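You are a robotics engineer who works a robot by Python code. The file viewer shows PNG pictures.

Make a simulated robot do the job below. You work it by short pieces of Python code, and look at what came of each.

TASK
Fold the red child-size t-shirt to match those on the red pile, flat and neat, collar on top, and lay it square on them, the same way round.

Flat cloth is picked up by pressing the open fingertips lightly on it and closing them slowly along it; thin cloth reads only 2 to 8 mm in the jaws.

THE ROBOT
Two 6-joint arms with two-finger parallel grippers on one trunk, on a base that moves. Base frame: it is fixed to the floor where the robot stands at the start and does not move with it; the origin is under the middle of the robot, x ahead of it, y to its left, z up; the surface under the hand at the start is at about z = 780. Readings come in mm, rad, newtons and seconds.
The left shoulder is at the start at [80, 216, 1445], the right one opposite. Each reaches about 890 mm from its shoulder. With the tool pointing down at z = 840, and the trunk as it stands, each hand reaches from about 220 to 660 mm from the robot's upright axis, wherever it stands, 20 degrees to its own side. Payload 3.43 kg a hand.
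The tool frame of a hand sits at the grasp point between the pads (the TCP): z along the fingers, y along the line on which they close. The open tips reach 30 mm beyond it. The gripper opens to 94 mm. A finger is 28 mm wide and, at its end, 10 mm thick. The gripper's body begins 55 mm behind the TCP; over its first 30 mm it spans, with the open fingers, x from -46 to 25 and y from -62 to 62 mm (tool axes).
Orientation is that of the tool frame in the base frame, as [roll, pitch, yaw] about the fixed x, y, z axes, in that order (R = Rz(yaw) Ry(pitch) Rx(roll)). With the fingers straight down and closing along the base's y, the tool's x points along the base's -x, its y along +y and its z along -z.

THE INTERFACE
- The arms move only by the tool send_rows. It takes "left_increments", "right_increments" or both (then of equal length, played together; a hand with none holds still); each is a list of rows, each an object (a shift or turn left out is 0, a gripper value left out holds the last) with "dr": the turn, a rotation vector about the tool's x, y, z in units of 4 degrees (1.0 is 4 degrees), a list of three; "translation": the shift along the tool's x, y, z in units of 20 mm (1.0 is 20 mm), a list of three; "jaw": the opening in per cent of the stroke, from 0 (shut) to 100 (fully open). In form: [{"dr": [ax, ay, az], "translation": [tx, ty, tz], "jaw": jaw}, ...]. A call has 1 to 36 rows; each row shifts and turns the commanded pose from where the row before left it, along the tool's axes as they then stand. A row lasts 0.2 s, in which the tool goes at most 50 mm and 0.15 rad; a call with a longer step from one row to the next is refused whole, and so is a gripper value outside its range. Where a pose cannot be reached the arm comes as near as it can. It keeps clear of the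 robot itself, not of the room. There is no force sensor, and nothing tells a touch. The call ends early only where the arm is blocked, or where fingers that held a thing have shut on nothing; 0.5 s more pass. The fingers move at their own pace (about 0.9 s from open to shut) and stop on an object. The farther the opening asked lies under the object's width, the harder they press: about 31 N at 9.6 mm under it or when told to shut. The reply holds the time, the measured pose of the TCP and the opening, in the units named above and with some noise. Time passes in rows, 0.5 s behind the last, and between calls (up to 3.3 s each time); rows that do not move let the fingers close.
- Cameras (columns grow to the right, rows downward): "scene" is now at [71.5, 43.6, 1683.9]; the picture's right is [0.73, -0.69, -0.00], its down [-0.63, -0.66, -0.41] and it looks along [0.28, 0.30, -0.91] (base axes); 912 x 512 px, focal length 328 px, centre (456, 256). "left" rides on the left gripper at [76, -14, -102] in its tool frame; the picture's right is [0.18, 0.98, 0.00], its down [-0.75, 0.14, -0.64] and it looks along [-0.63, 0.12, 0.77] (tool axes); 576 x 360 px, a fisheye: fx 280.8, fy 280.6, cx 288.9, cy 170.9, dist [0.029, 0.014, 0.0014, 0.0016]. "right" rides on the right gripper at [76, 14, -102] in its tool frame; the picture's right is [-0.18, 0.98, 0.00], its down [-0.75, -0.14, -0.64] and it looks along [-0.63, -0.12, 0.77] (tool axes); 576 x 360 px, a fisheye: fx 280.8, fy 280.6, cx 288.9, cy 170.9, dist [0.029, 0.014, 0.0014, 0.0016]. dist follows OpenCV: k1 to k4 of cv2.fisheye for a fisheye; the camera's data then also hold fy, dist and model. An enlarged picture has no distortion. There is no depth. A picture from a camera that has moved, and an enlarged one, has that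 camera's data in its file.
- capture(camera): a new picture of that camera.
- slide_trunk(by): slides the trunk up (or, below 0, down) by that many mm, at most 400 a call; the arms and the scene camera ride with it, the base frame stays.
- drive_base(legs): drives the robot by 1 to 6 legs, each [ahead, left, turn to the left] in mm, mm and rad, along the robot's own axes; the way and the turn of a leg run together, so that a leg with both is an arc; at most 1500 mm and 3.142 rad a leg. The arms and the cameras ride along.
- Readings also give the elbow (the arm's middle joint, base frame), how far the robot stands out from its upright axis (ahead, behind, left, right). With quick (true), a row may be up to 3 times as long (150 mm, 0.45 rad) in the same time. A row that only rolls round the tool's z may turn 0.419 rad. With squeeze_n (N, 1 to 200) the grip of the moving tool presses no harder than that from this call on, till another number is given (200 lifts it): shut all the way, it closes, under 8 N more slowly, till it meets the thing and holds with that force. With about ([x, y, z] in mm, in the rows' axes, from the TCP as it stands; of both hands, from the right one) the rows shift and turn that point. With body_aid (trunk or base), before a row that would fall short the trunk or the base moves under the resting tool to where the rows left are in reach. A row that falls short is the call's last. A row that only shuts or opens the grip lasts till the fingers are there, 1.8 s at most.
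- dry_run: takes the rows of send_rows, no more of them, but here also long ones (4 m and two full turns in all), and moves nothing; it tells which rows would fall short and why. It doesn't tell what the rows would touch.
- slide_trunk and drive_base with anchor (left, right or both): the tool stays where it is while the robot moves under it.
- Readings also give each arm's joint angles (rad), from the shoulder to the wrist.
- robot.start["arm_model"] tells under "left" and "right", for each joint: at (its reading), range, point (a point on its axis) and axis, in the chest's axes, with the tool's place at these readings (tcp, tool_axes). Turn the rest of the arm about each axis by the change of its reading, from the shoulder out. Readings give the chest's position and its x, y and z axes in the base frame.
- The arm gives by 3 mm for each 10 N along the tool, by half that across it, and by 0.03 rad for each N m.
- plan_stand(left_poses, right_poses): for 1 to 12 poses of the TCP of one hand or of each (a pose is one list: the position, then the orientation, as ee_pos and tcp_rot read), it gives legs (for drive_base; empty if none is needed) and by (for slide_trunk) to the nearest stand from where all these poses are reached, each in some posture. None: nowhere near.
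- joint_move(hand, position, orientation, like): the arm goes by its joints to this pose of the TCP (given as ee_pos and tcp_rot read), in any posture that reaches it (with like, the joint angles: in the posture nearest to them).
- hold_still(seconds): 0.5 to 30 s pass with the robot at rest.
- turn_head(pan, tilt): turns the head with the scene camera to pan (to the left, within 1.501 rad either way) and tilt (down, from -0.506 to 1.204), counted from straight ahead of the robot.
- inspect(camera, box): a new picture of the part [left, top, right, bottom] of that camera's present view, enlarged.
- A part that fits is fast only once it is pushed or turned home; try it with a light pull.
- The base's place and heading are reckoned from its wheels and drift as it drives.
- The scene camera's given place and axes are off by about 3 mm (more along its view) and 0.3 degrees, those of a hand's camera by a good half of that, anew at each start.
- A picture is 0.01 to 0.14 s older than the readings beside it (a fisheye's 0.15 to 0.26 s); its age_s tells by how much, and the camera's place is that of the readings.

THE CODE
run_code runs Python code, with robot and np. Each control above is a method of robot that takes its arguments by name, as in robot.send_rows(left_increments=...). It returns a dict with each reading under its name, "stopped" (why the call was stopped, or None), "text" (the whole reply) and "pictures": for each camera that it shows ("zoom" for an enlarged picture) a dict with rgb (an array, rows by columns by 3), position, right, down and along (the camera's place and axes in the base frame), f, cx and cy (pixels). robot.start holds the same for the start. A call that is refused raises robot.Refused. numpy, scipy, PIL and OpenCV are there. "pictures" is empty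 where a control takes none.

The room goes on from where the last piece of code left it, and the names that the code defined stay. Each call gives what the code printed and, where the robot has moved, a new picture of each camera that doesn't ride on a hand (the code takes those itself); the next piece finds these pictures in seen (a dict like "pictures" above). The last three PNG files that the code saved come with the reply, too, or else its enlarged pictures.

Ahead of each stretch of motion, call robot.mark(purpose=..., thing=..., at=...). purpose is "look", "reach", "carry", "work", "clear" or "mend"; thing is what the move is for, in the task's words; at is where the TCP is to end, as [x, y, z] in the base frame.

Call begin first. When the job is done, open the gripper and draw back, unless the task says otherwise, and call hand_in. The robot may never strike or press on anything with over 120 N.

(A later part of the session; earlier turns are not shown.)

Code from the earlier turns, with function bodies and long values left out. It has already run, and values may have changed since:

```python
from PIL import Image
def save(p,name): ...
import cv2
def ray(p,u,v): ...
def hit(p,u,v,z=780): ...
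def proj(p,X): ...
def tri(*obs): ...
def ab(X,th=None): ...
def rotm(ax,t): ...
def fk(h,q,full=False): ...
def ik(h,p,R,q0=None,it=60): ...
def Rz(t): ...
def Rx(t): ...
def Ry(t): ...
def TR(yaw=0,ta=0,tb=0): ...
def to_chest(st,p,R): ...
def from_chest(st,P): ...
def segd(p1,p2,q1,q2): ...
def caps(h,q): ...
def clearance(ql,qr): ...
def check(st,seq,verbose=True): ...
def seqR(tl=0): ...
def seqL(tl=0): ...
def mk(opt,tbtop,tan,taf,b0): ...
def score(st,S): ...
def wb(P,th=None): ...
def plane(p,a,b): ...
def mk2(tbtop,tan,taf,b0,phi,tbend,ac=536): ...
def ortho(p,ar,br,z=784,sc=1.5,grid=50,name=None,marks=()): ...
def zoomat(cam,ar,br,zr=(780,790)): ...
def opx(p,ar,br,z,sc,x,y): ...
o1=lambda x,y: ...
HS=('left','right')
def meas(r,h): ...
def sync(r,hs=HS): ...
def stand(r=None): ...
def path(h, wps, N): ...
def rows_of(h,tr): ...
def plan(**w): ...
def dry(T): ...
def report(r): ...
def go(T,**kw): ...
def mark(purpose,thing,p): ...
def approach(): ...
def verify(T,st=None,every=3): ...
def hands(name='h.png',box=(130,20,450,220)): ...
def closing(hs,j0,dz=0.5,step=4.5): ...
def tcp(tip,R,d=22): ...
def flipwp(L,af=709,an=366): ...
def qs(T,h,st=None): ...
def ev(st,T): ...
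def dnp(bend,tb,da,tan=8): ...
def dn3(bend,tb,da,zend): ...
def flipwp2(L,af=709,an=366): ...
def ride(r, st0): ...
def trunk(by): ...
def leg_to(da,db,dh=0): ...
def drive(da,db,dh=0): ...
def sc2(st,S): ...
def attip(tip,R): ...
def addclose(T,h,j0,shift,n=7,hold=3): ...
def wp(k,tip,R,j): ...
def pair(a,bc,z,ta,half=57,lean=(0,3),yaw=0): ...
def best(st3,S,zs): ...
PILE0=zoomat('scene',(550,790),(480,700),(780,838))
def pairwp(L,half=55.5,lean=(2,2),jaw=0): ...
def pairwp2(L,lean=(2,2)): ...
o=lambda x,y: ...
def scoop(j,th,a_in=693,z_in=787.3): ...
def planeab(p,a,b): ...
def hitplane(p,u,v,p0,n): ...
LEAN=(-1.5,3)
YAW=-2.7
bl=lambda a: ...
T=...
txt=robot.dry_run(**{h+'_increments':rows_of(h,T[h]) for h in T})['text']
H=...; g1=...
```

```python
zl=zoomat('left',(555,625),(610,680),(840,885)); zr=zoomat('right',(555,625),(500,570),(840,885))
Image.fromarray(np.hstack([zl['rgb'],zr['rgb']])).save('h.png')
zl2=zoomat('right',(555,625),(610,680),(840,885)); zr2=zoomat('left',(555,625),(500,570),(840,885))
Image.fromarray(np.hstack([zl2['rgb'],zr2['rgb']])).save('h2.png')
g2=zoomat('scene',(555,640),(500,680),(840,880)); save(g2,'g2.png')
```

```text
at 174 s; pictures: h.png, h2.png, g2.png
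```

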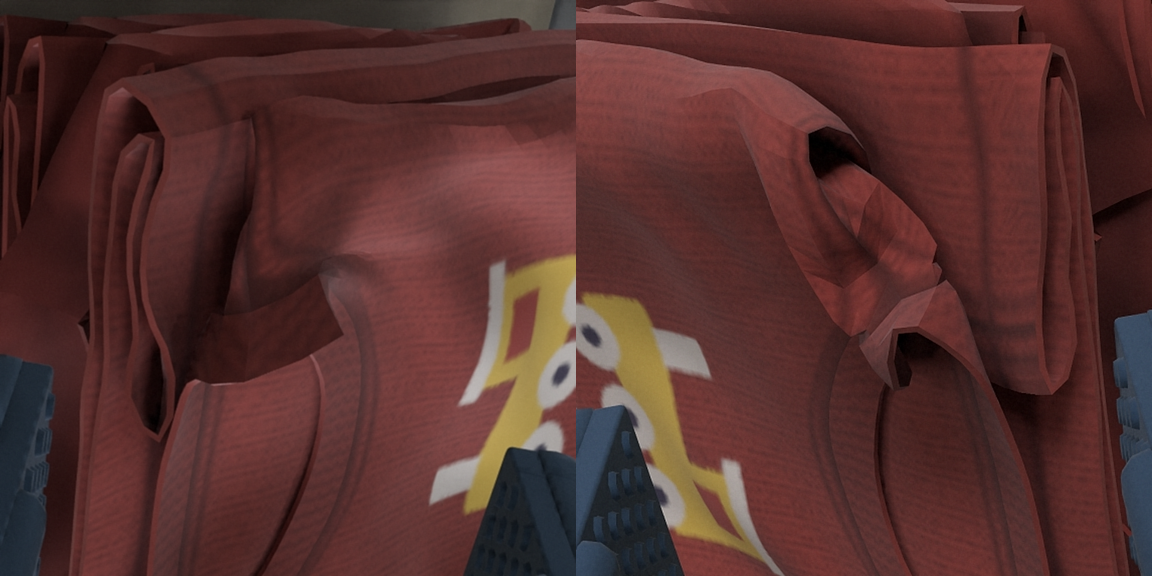

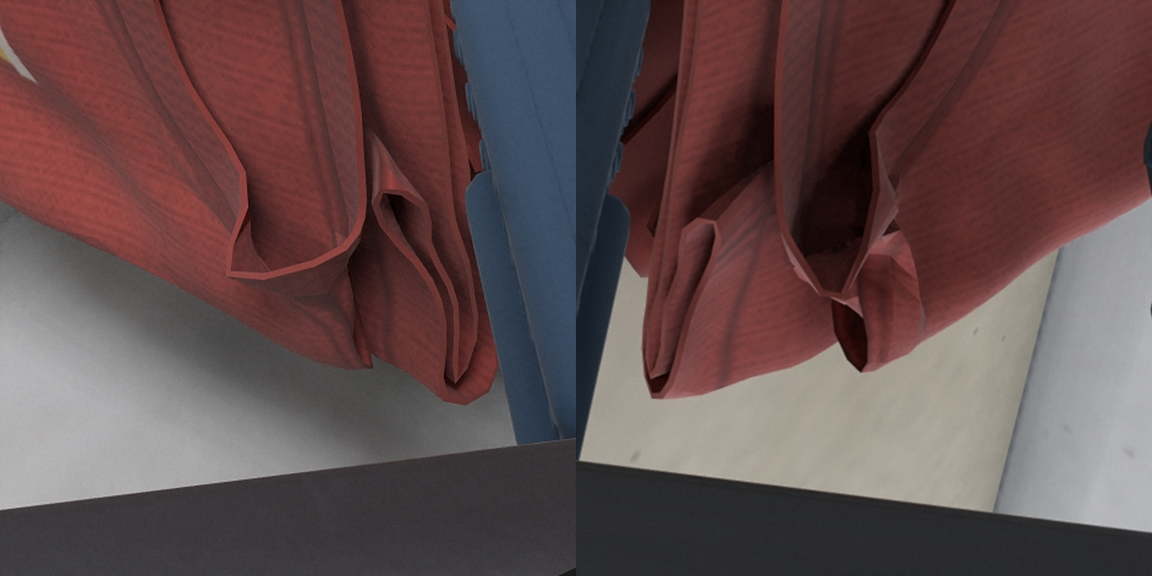

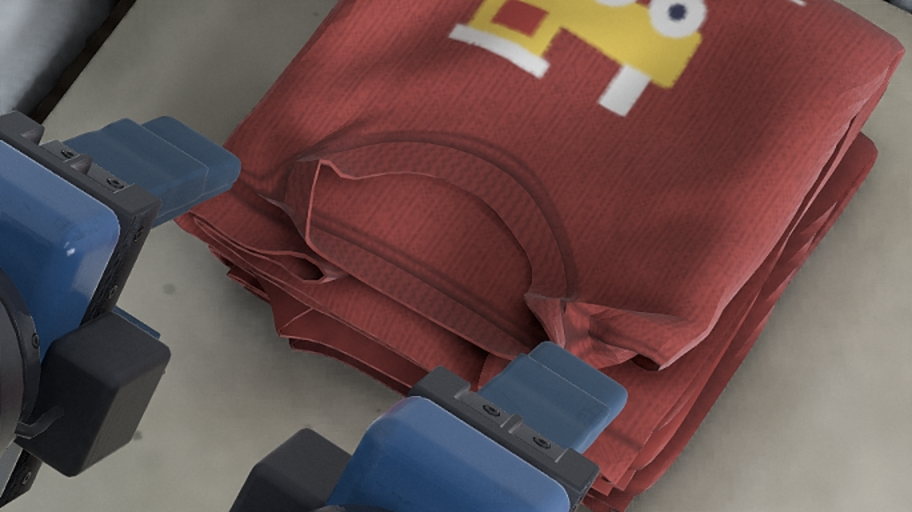

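```python
from scipy import ndimage as ndi
def heightmap(views,ar=(550,775),br=(490,685),zs=np.arange(830,895,1.5),sc=2,win=14):
    vol=[]
    for z_ in zs:
        F=[]
        for p in views:
            im=ortho(p,ar,br,z=z_,sc=sc,grid=0).astype(np.float32); g=np.log(im.mean(2)+8)
            f=ndi.gaussian_filter(g,0.9)-ndi.gaussian_filter(g,5); F.append(f/np.sqrt(ndi.gaussian_filter(f*f,5)+1e-5))
        s=0;n=0
        for i in range(len(F)):
            for j in range(i): s=s+ndi.gaussian_filter(F[i]*F[j],win/1.5); n+=1
        vol.append(s/n)
    vol=np.array(vol); return zs[vol.argmax(0)],vol.max(0)
VL=zoomat('left',(555,770),(500,680),(845,875)); VR=zoomat('right',(555,770),(500,680),(845,875)); VS=zoomat('scene',(555,770),(500,680),(845,875))
def showh(Z,C,name,ar=(550,775),br=(490,685),sc=2):
    im=cv2.applyColorMap(np.clip((Z-835)/55*255,0,255).astype(np.uint8),cv2.COLORMAP_JET)[...,::-1].copy(); im[C<0.12]//=3
    im=cv2.resize(im,None,fx=1.6,fy=1.6)
    for a in range(570,770,20):
        for b in range(510,680,20):
            y=int((ar[1]-a)*sc); x=int((br[1]-b)*sc); cv2.putText(im,'%d'%(Z[y,x]-800),(int(x*1.6)-9,int(y*1.6)+4),0,0.45,(255,255,255),1)
    return im
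o=[showh(*heightmap(v),'') for v in ([VL,VS],[VR,VS])]
Image.fromarray(np.hstack(o)).save('hm.png')
Image.fromarray(np.hstack([VL['rgb'],VR['rgb']])).save('h.png')
for n,obs in dict(tipL=[(zl,325,270),(zl2,231,275),(g2,320,160)],tipR=[(zr,862-576,345),(g2,527,297)],shR=[(zr,865-576,165),(g2,660,368),(zr2,865-576,372)],hemR=[(zr,1058-576,47),(zr2,653-576,398)],hemL=[(zl,118,88),(zl2,470,402)],shL=[(zl,250,115),(zl2,372,367)],neckback=[(zr,1040-576,520),(g2,430,320)]).items():
    X,e=tri(*obs); print(n,ab(X).round(1),e)
```

```text
tipL [601.1 643.9 865.8] [2.5, 2.8, 2.9]
tipR [599.  555.5 859.2] [5.0, 5.0]
shR [589.8 513.2 863.6] [6.6, 3.9, 3.3]
hemR [560.5 505.1 838.2] [0.9, 0.9]
hemL [564.6 675.3 846.6] [1.4, 1.4]
shL [584.5 671.4 854.6] [0.4, 0.4]
neckback [573.4 584.6 852.1] [2.5, 2.5]
at 174 s; pictures: hm.png, h.png
```

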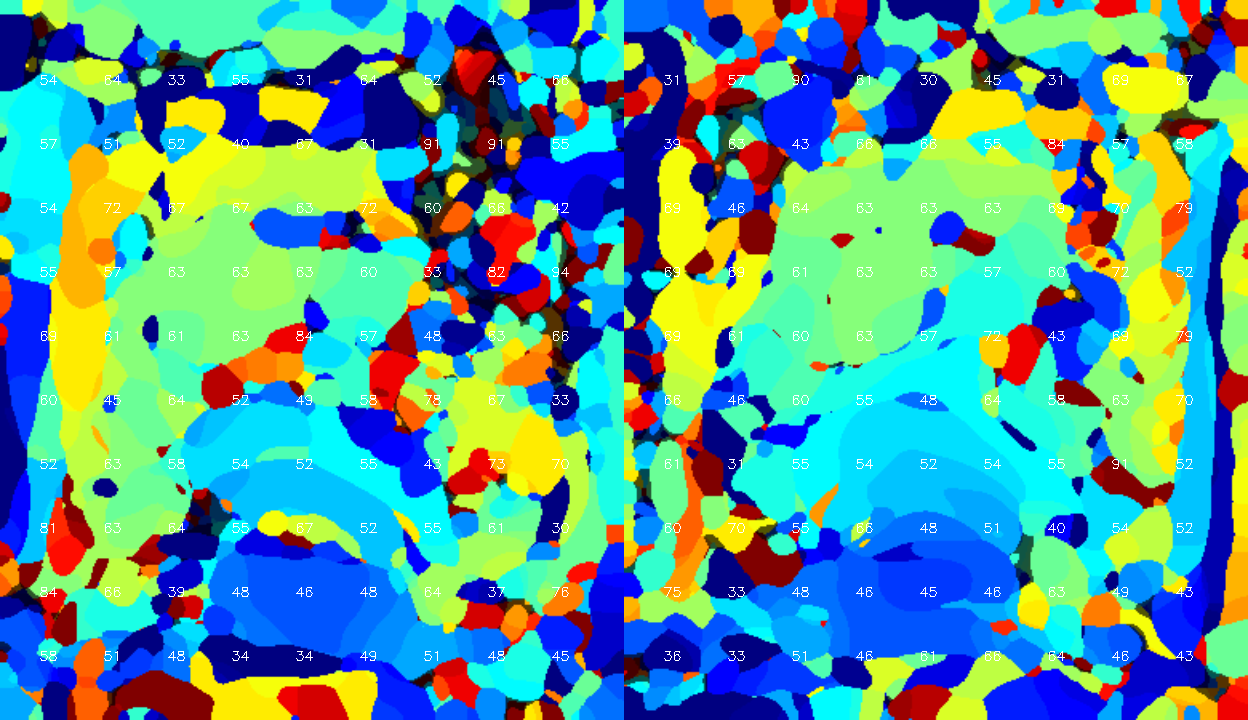

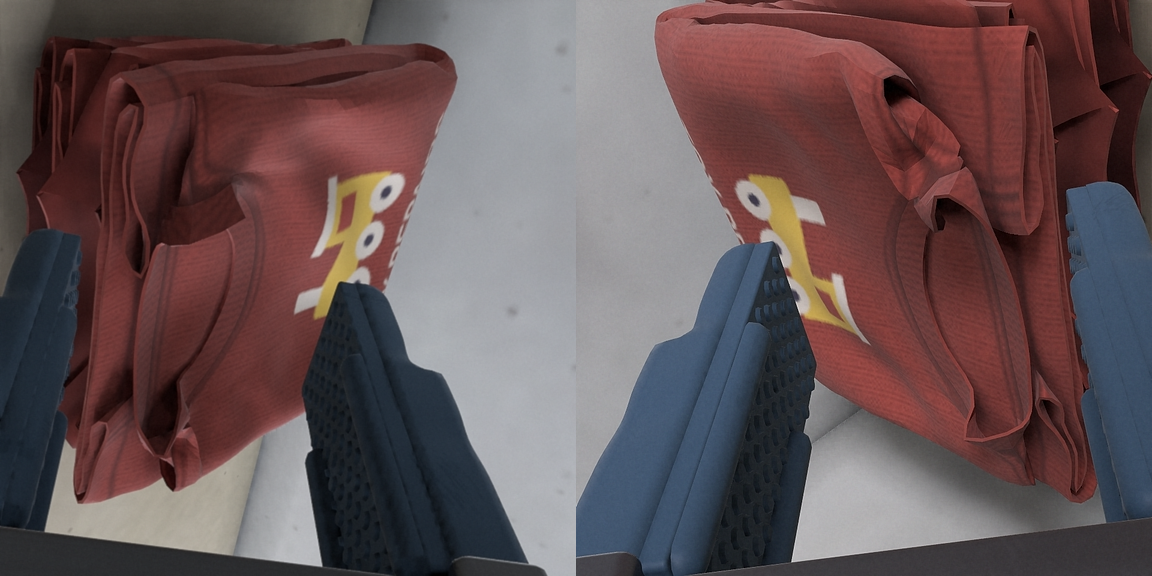

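```python
def two(L,bL=647,bR=542,lean=(0,5)):
    W={'left':[],'right':[]}
    for k,a,z,ta,j in L:
        Rl=Rz(np.radians(YAW))@TR(-90,ta,-lean[0]); Rr=Rz(np.radians(YAW))@TR(90,ta,lean[1])
        W['left'].append((k,attip((a+1,bL,z),Rl),Rl,j)); W['right'].append((k,attip((a,bR,z+0.5),Rr),Rr,j))
    return W
T=plan(**two([(6,585,915,33,0),(11,628,888,22,0),(15,627,864,20,0),(20,605,859.5,20,0),(25,580,855.5,22,0),(29,560,856,25,0),(35,520,905,42,0)]))
for h in HS:
    for k in range(6): T[h][k][2]=0.
print(ev(stand(),T))
txt=robot.dry_run(**{h+'_increments':rows_of(h,T[h]) for h in T})['text']; print(txt)
if 'would fall short' not in txt:
    mark('mend','collar of the red child-size t-shirt',T['left'][28][0])
    r=go(T)
    VL=zoomat('left',(555,770),(500,680),(845,875)); VR=zoomat('right',(555,770),(500,680),(845,875))
    Image.fromarray(np.hstack([VL['rgb'],VR['rgb']])).save('h.png')
    g1=zoomat('scene',(540,800),(480,690),(780,880)); save(g1,'g1.png')
    ortho(g1,(520,800),(460,720),z=858,sc=3,grid=20,name='o1.png')
```

```text
{'e': 0.0, 'j0': -0.93, 'elL': 1.62, 'elR': 1.64, 'wr': -1.67, 'clr': 10}
every row is in reach
left at [500.5 647.8 927.3] err [-0.4 -0.2  0. ] rot err deg [ 0.   0.  -0.1] gap 0.0
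right at [499.1 540.6 928.6] err [-0.8 -0.4  0.9] rot err deg [-0.  0.  0.] gap 0.0
t 181.0 stopped None stand [  89.2  388.9   18.4 1349.9]
at 181 s; pictures: scene, h.png, g1.png, o1.png
```

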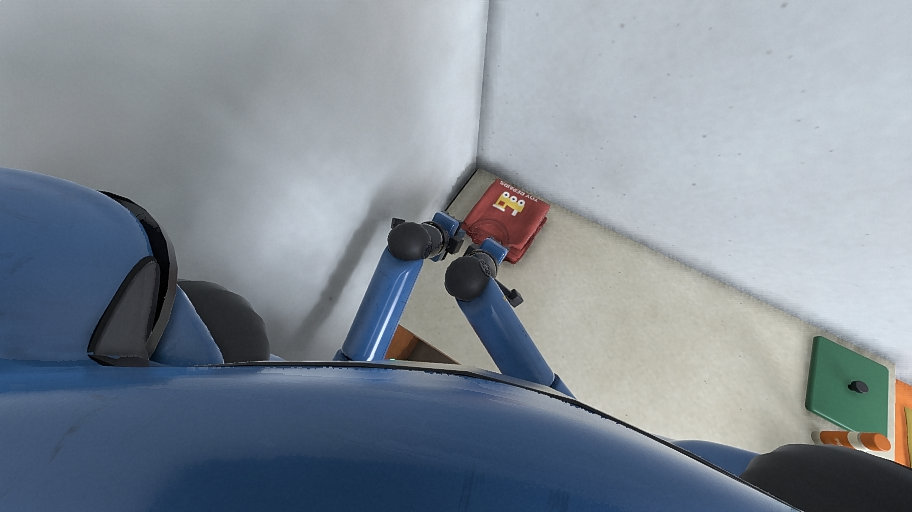

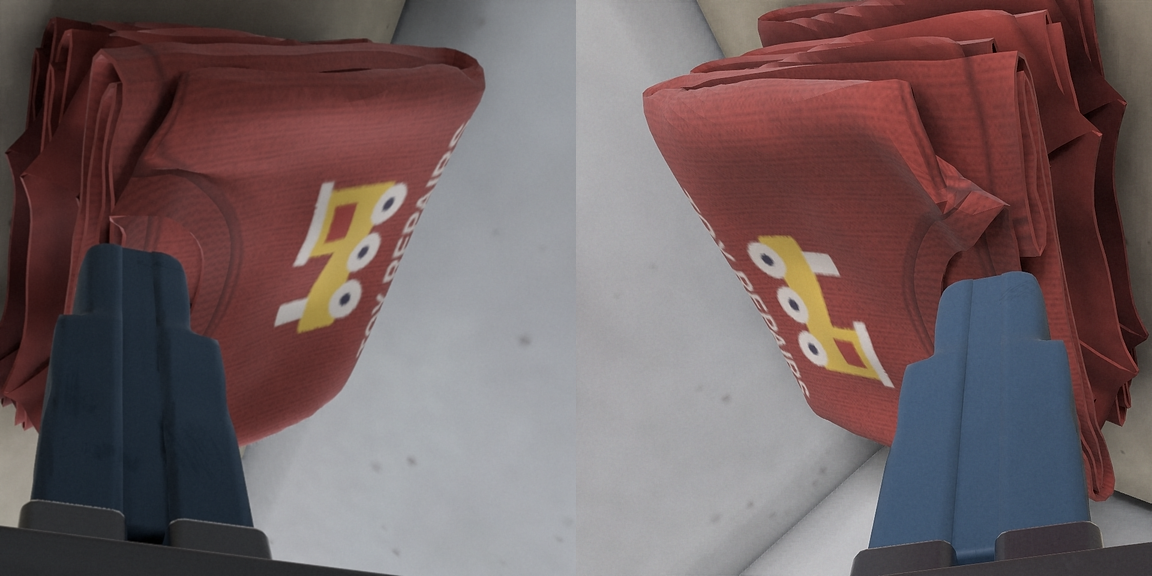

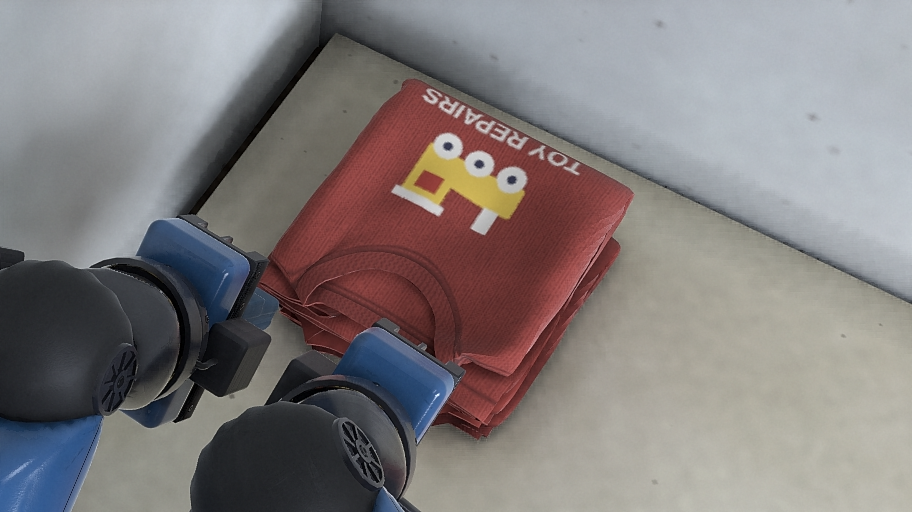

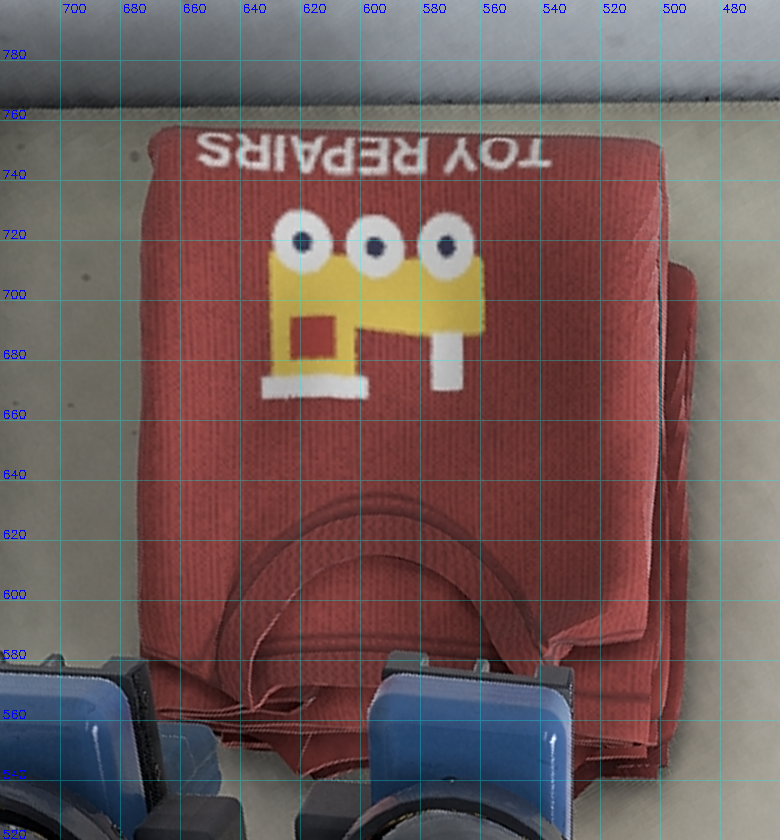

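```python
Rl=Rz(np.radians(5))@TR(-90,40,0); Rr=Rz(np.radians(8))@TR(90,38,3)
T=plan(left=[(10,attip((440,600,950),Rl),Rl,94)],right=[(10,attip((470,400,950),Rr),Rr,94)])
print(ev(stand(),T))
txt=robot.dry_run(**{h+'_increments':rows_of(h,T[h]) for h in T})['text']; print(txt)
if 'would fall short' not in txt:
    mark('clear','red child-size t-shirt',T['left'][-1][0])
    r=go(T)
    VL=zoomat('left',(555,770),(500,680),(780,875)); VR=zoomat('right',(555,770),(500,680),(780,875))
    Image.fromarray(np.hstack([VL['rgb'],VR['rgb']])).save('h.png')
    g1=zoomat('scene',(540,800),(480,690),(780,880)); save(g1,'g1.png')
    a1=ortho(g1,(530,790),(470,700),z=856,sc=2.6,grid=20); a2=ortho(PILE0,(530,790),(470,700),z=835,sc=2.6,grid=20)
    Image.fromarray(np.hstack([a1,a2])).save('o1.png')
```

```text
{'e': 0.0, 'j0': -0.87, 'elL': 2.19, 'elR': 1.98, 'wr': -1.64, 'clr': 13}
every row is in reach
left at [420.8 597.9 973.2] err [ 0.  -0.4  0.2] rot err deg [-0.1 -0.2 -0.2] gap 94.1
right at [451.5 395.6 974.6] err [-0.4 -0.6  1. ] rot err deg [0.3 0.  0.1] gap 93.4
t 183.6 stopped None stand [  89.4  388.8   18.4 1349.9]
at 184 s; pictures: scene, h.png, g1.png, o1.png
```

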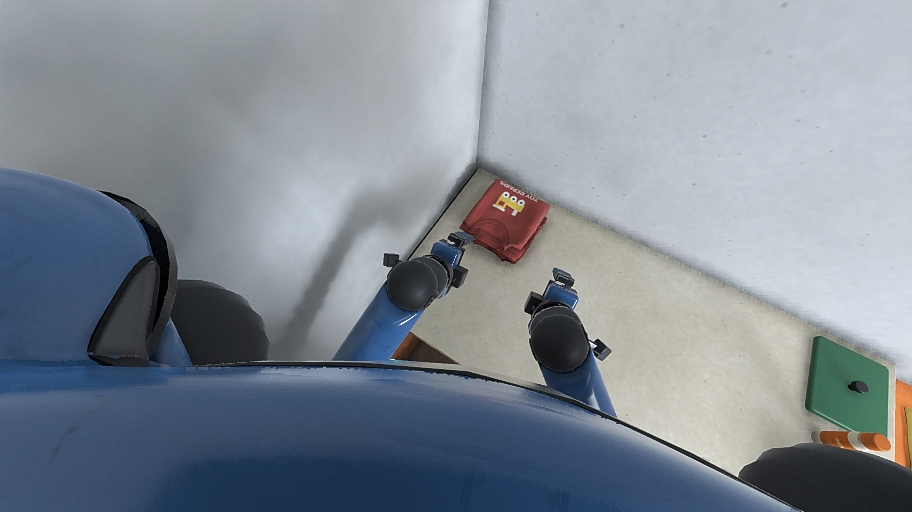

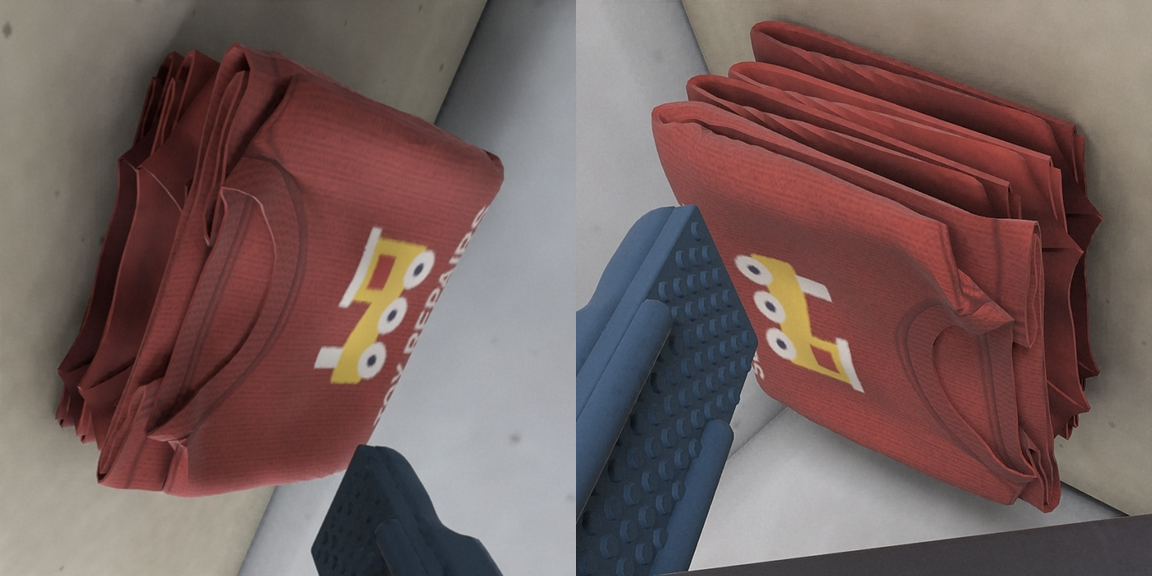

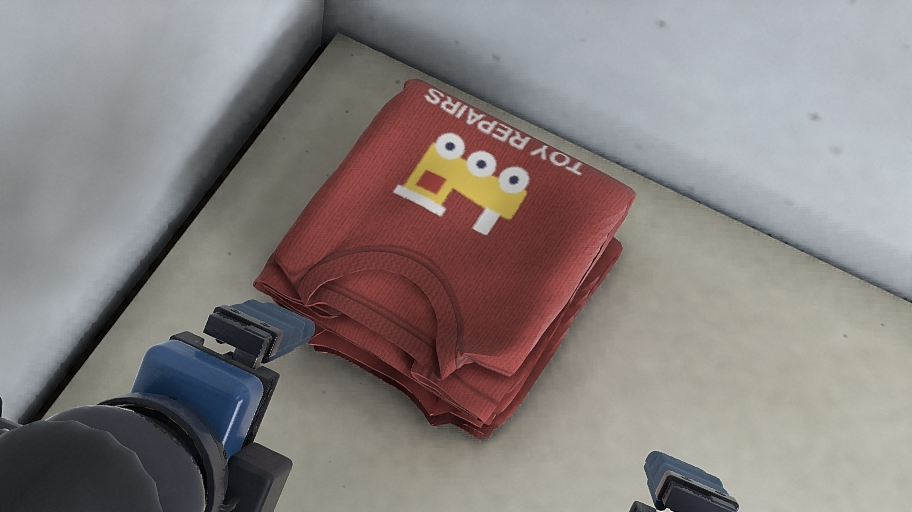

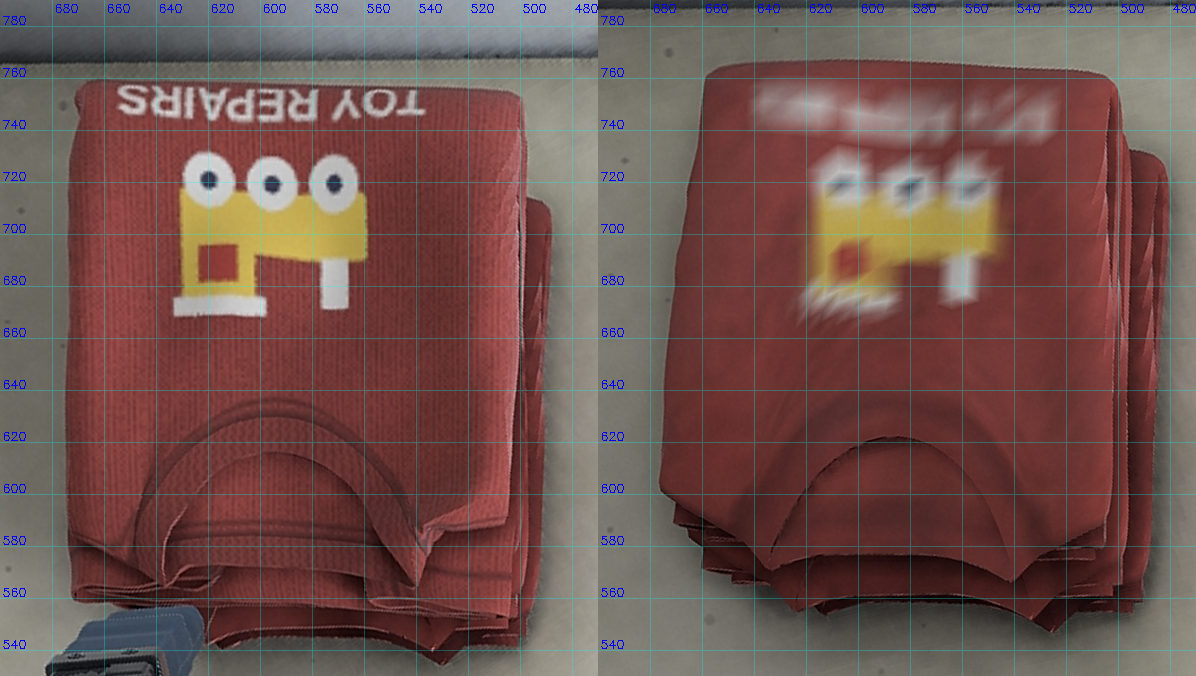

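Request:
hand_in()

```text
Handed in.
```

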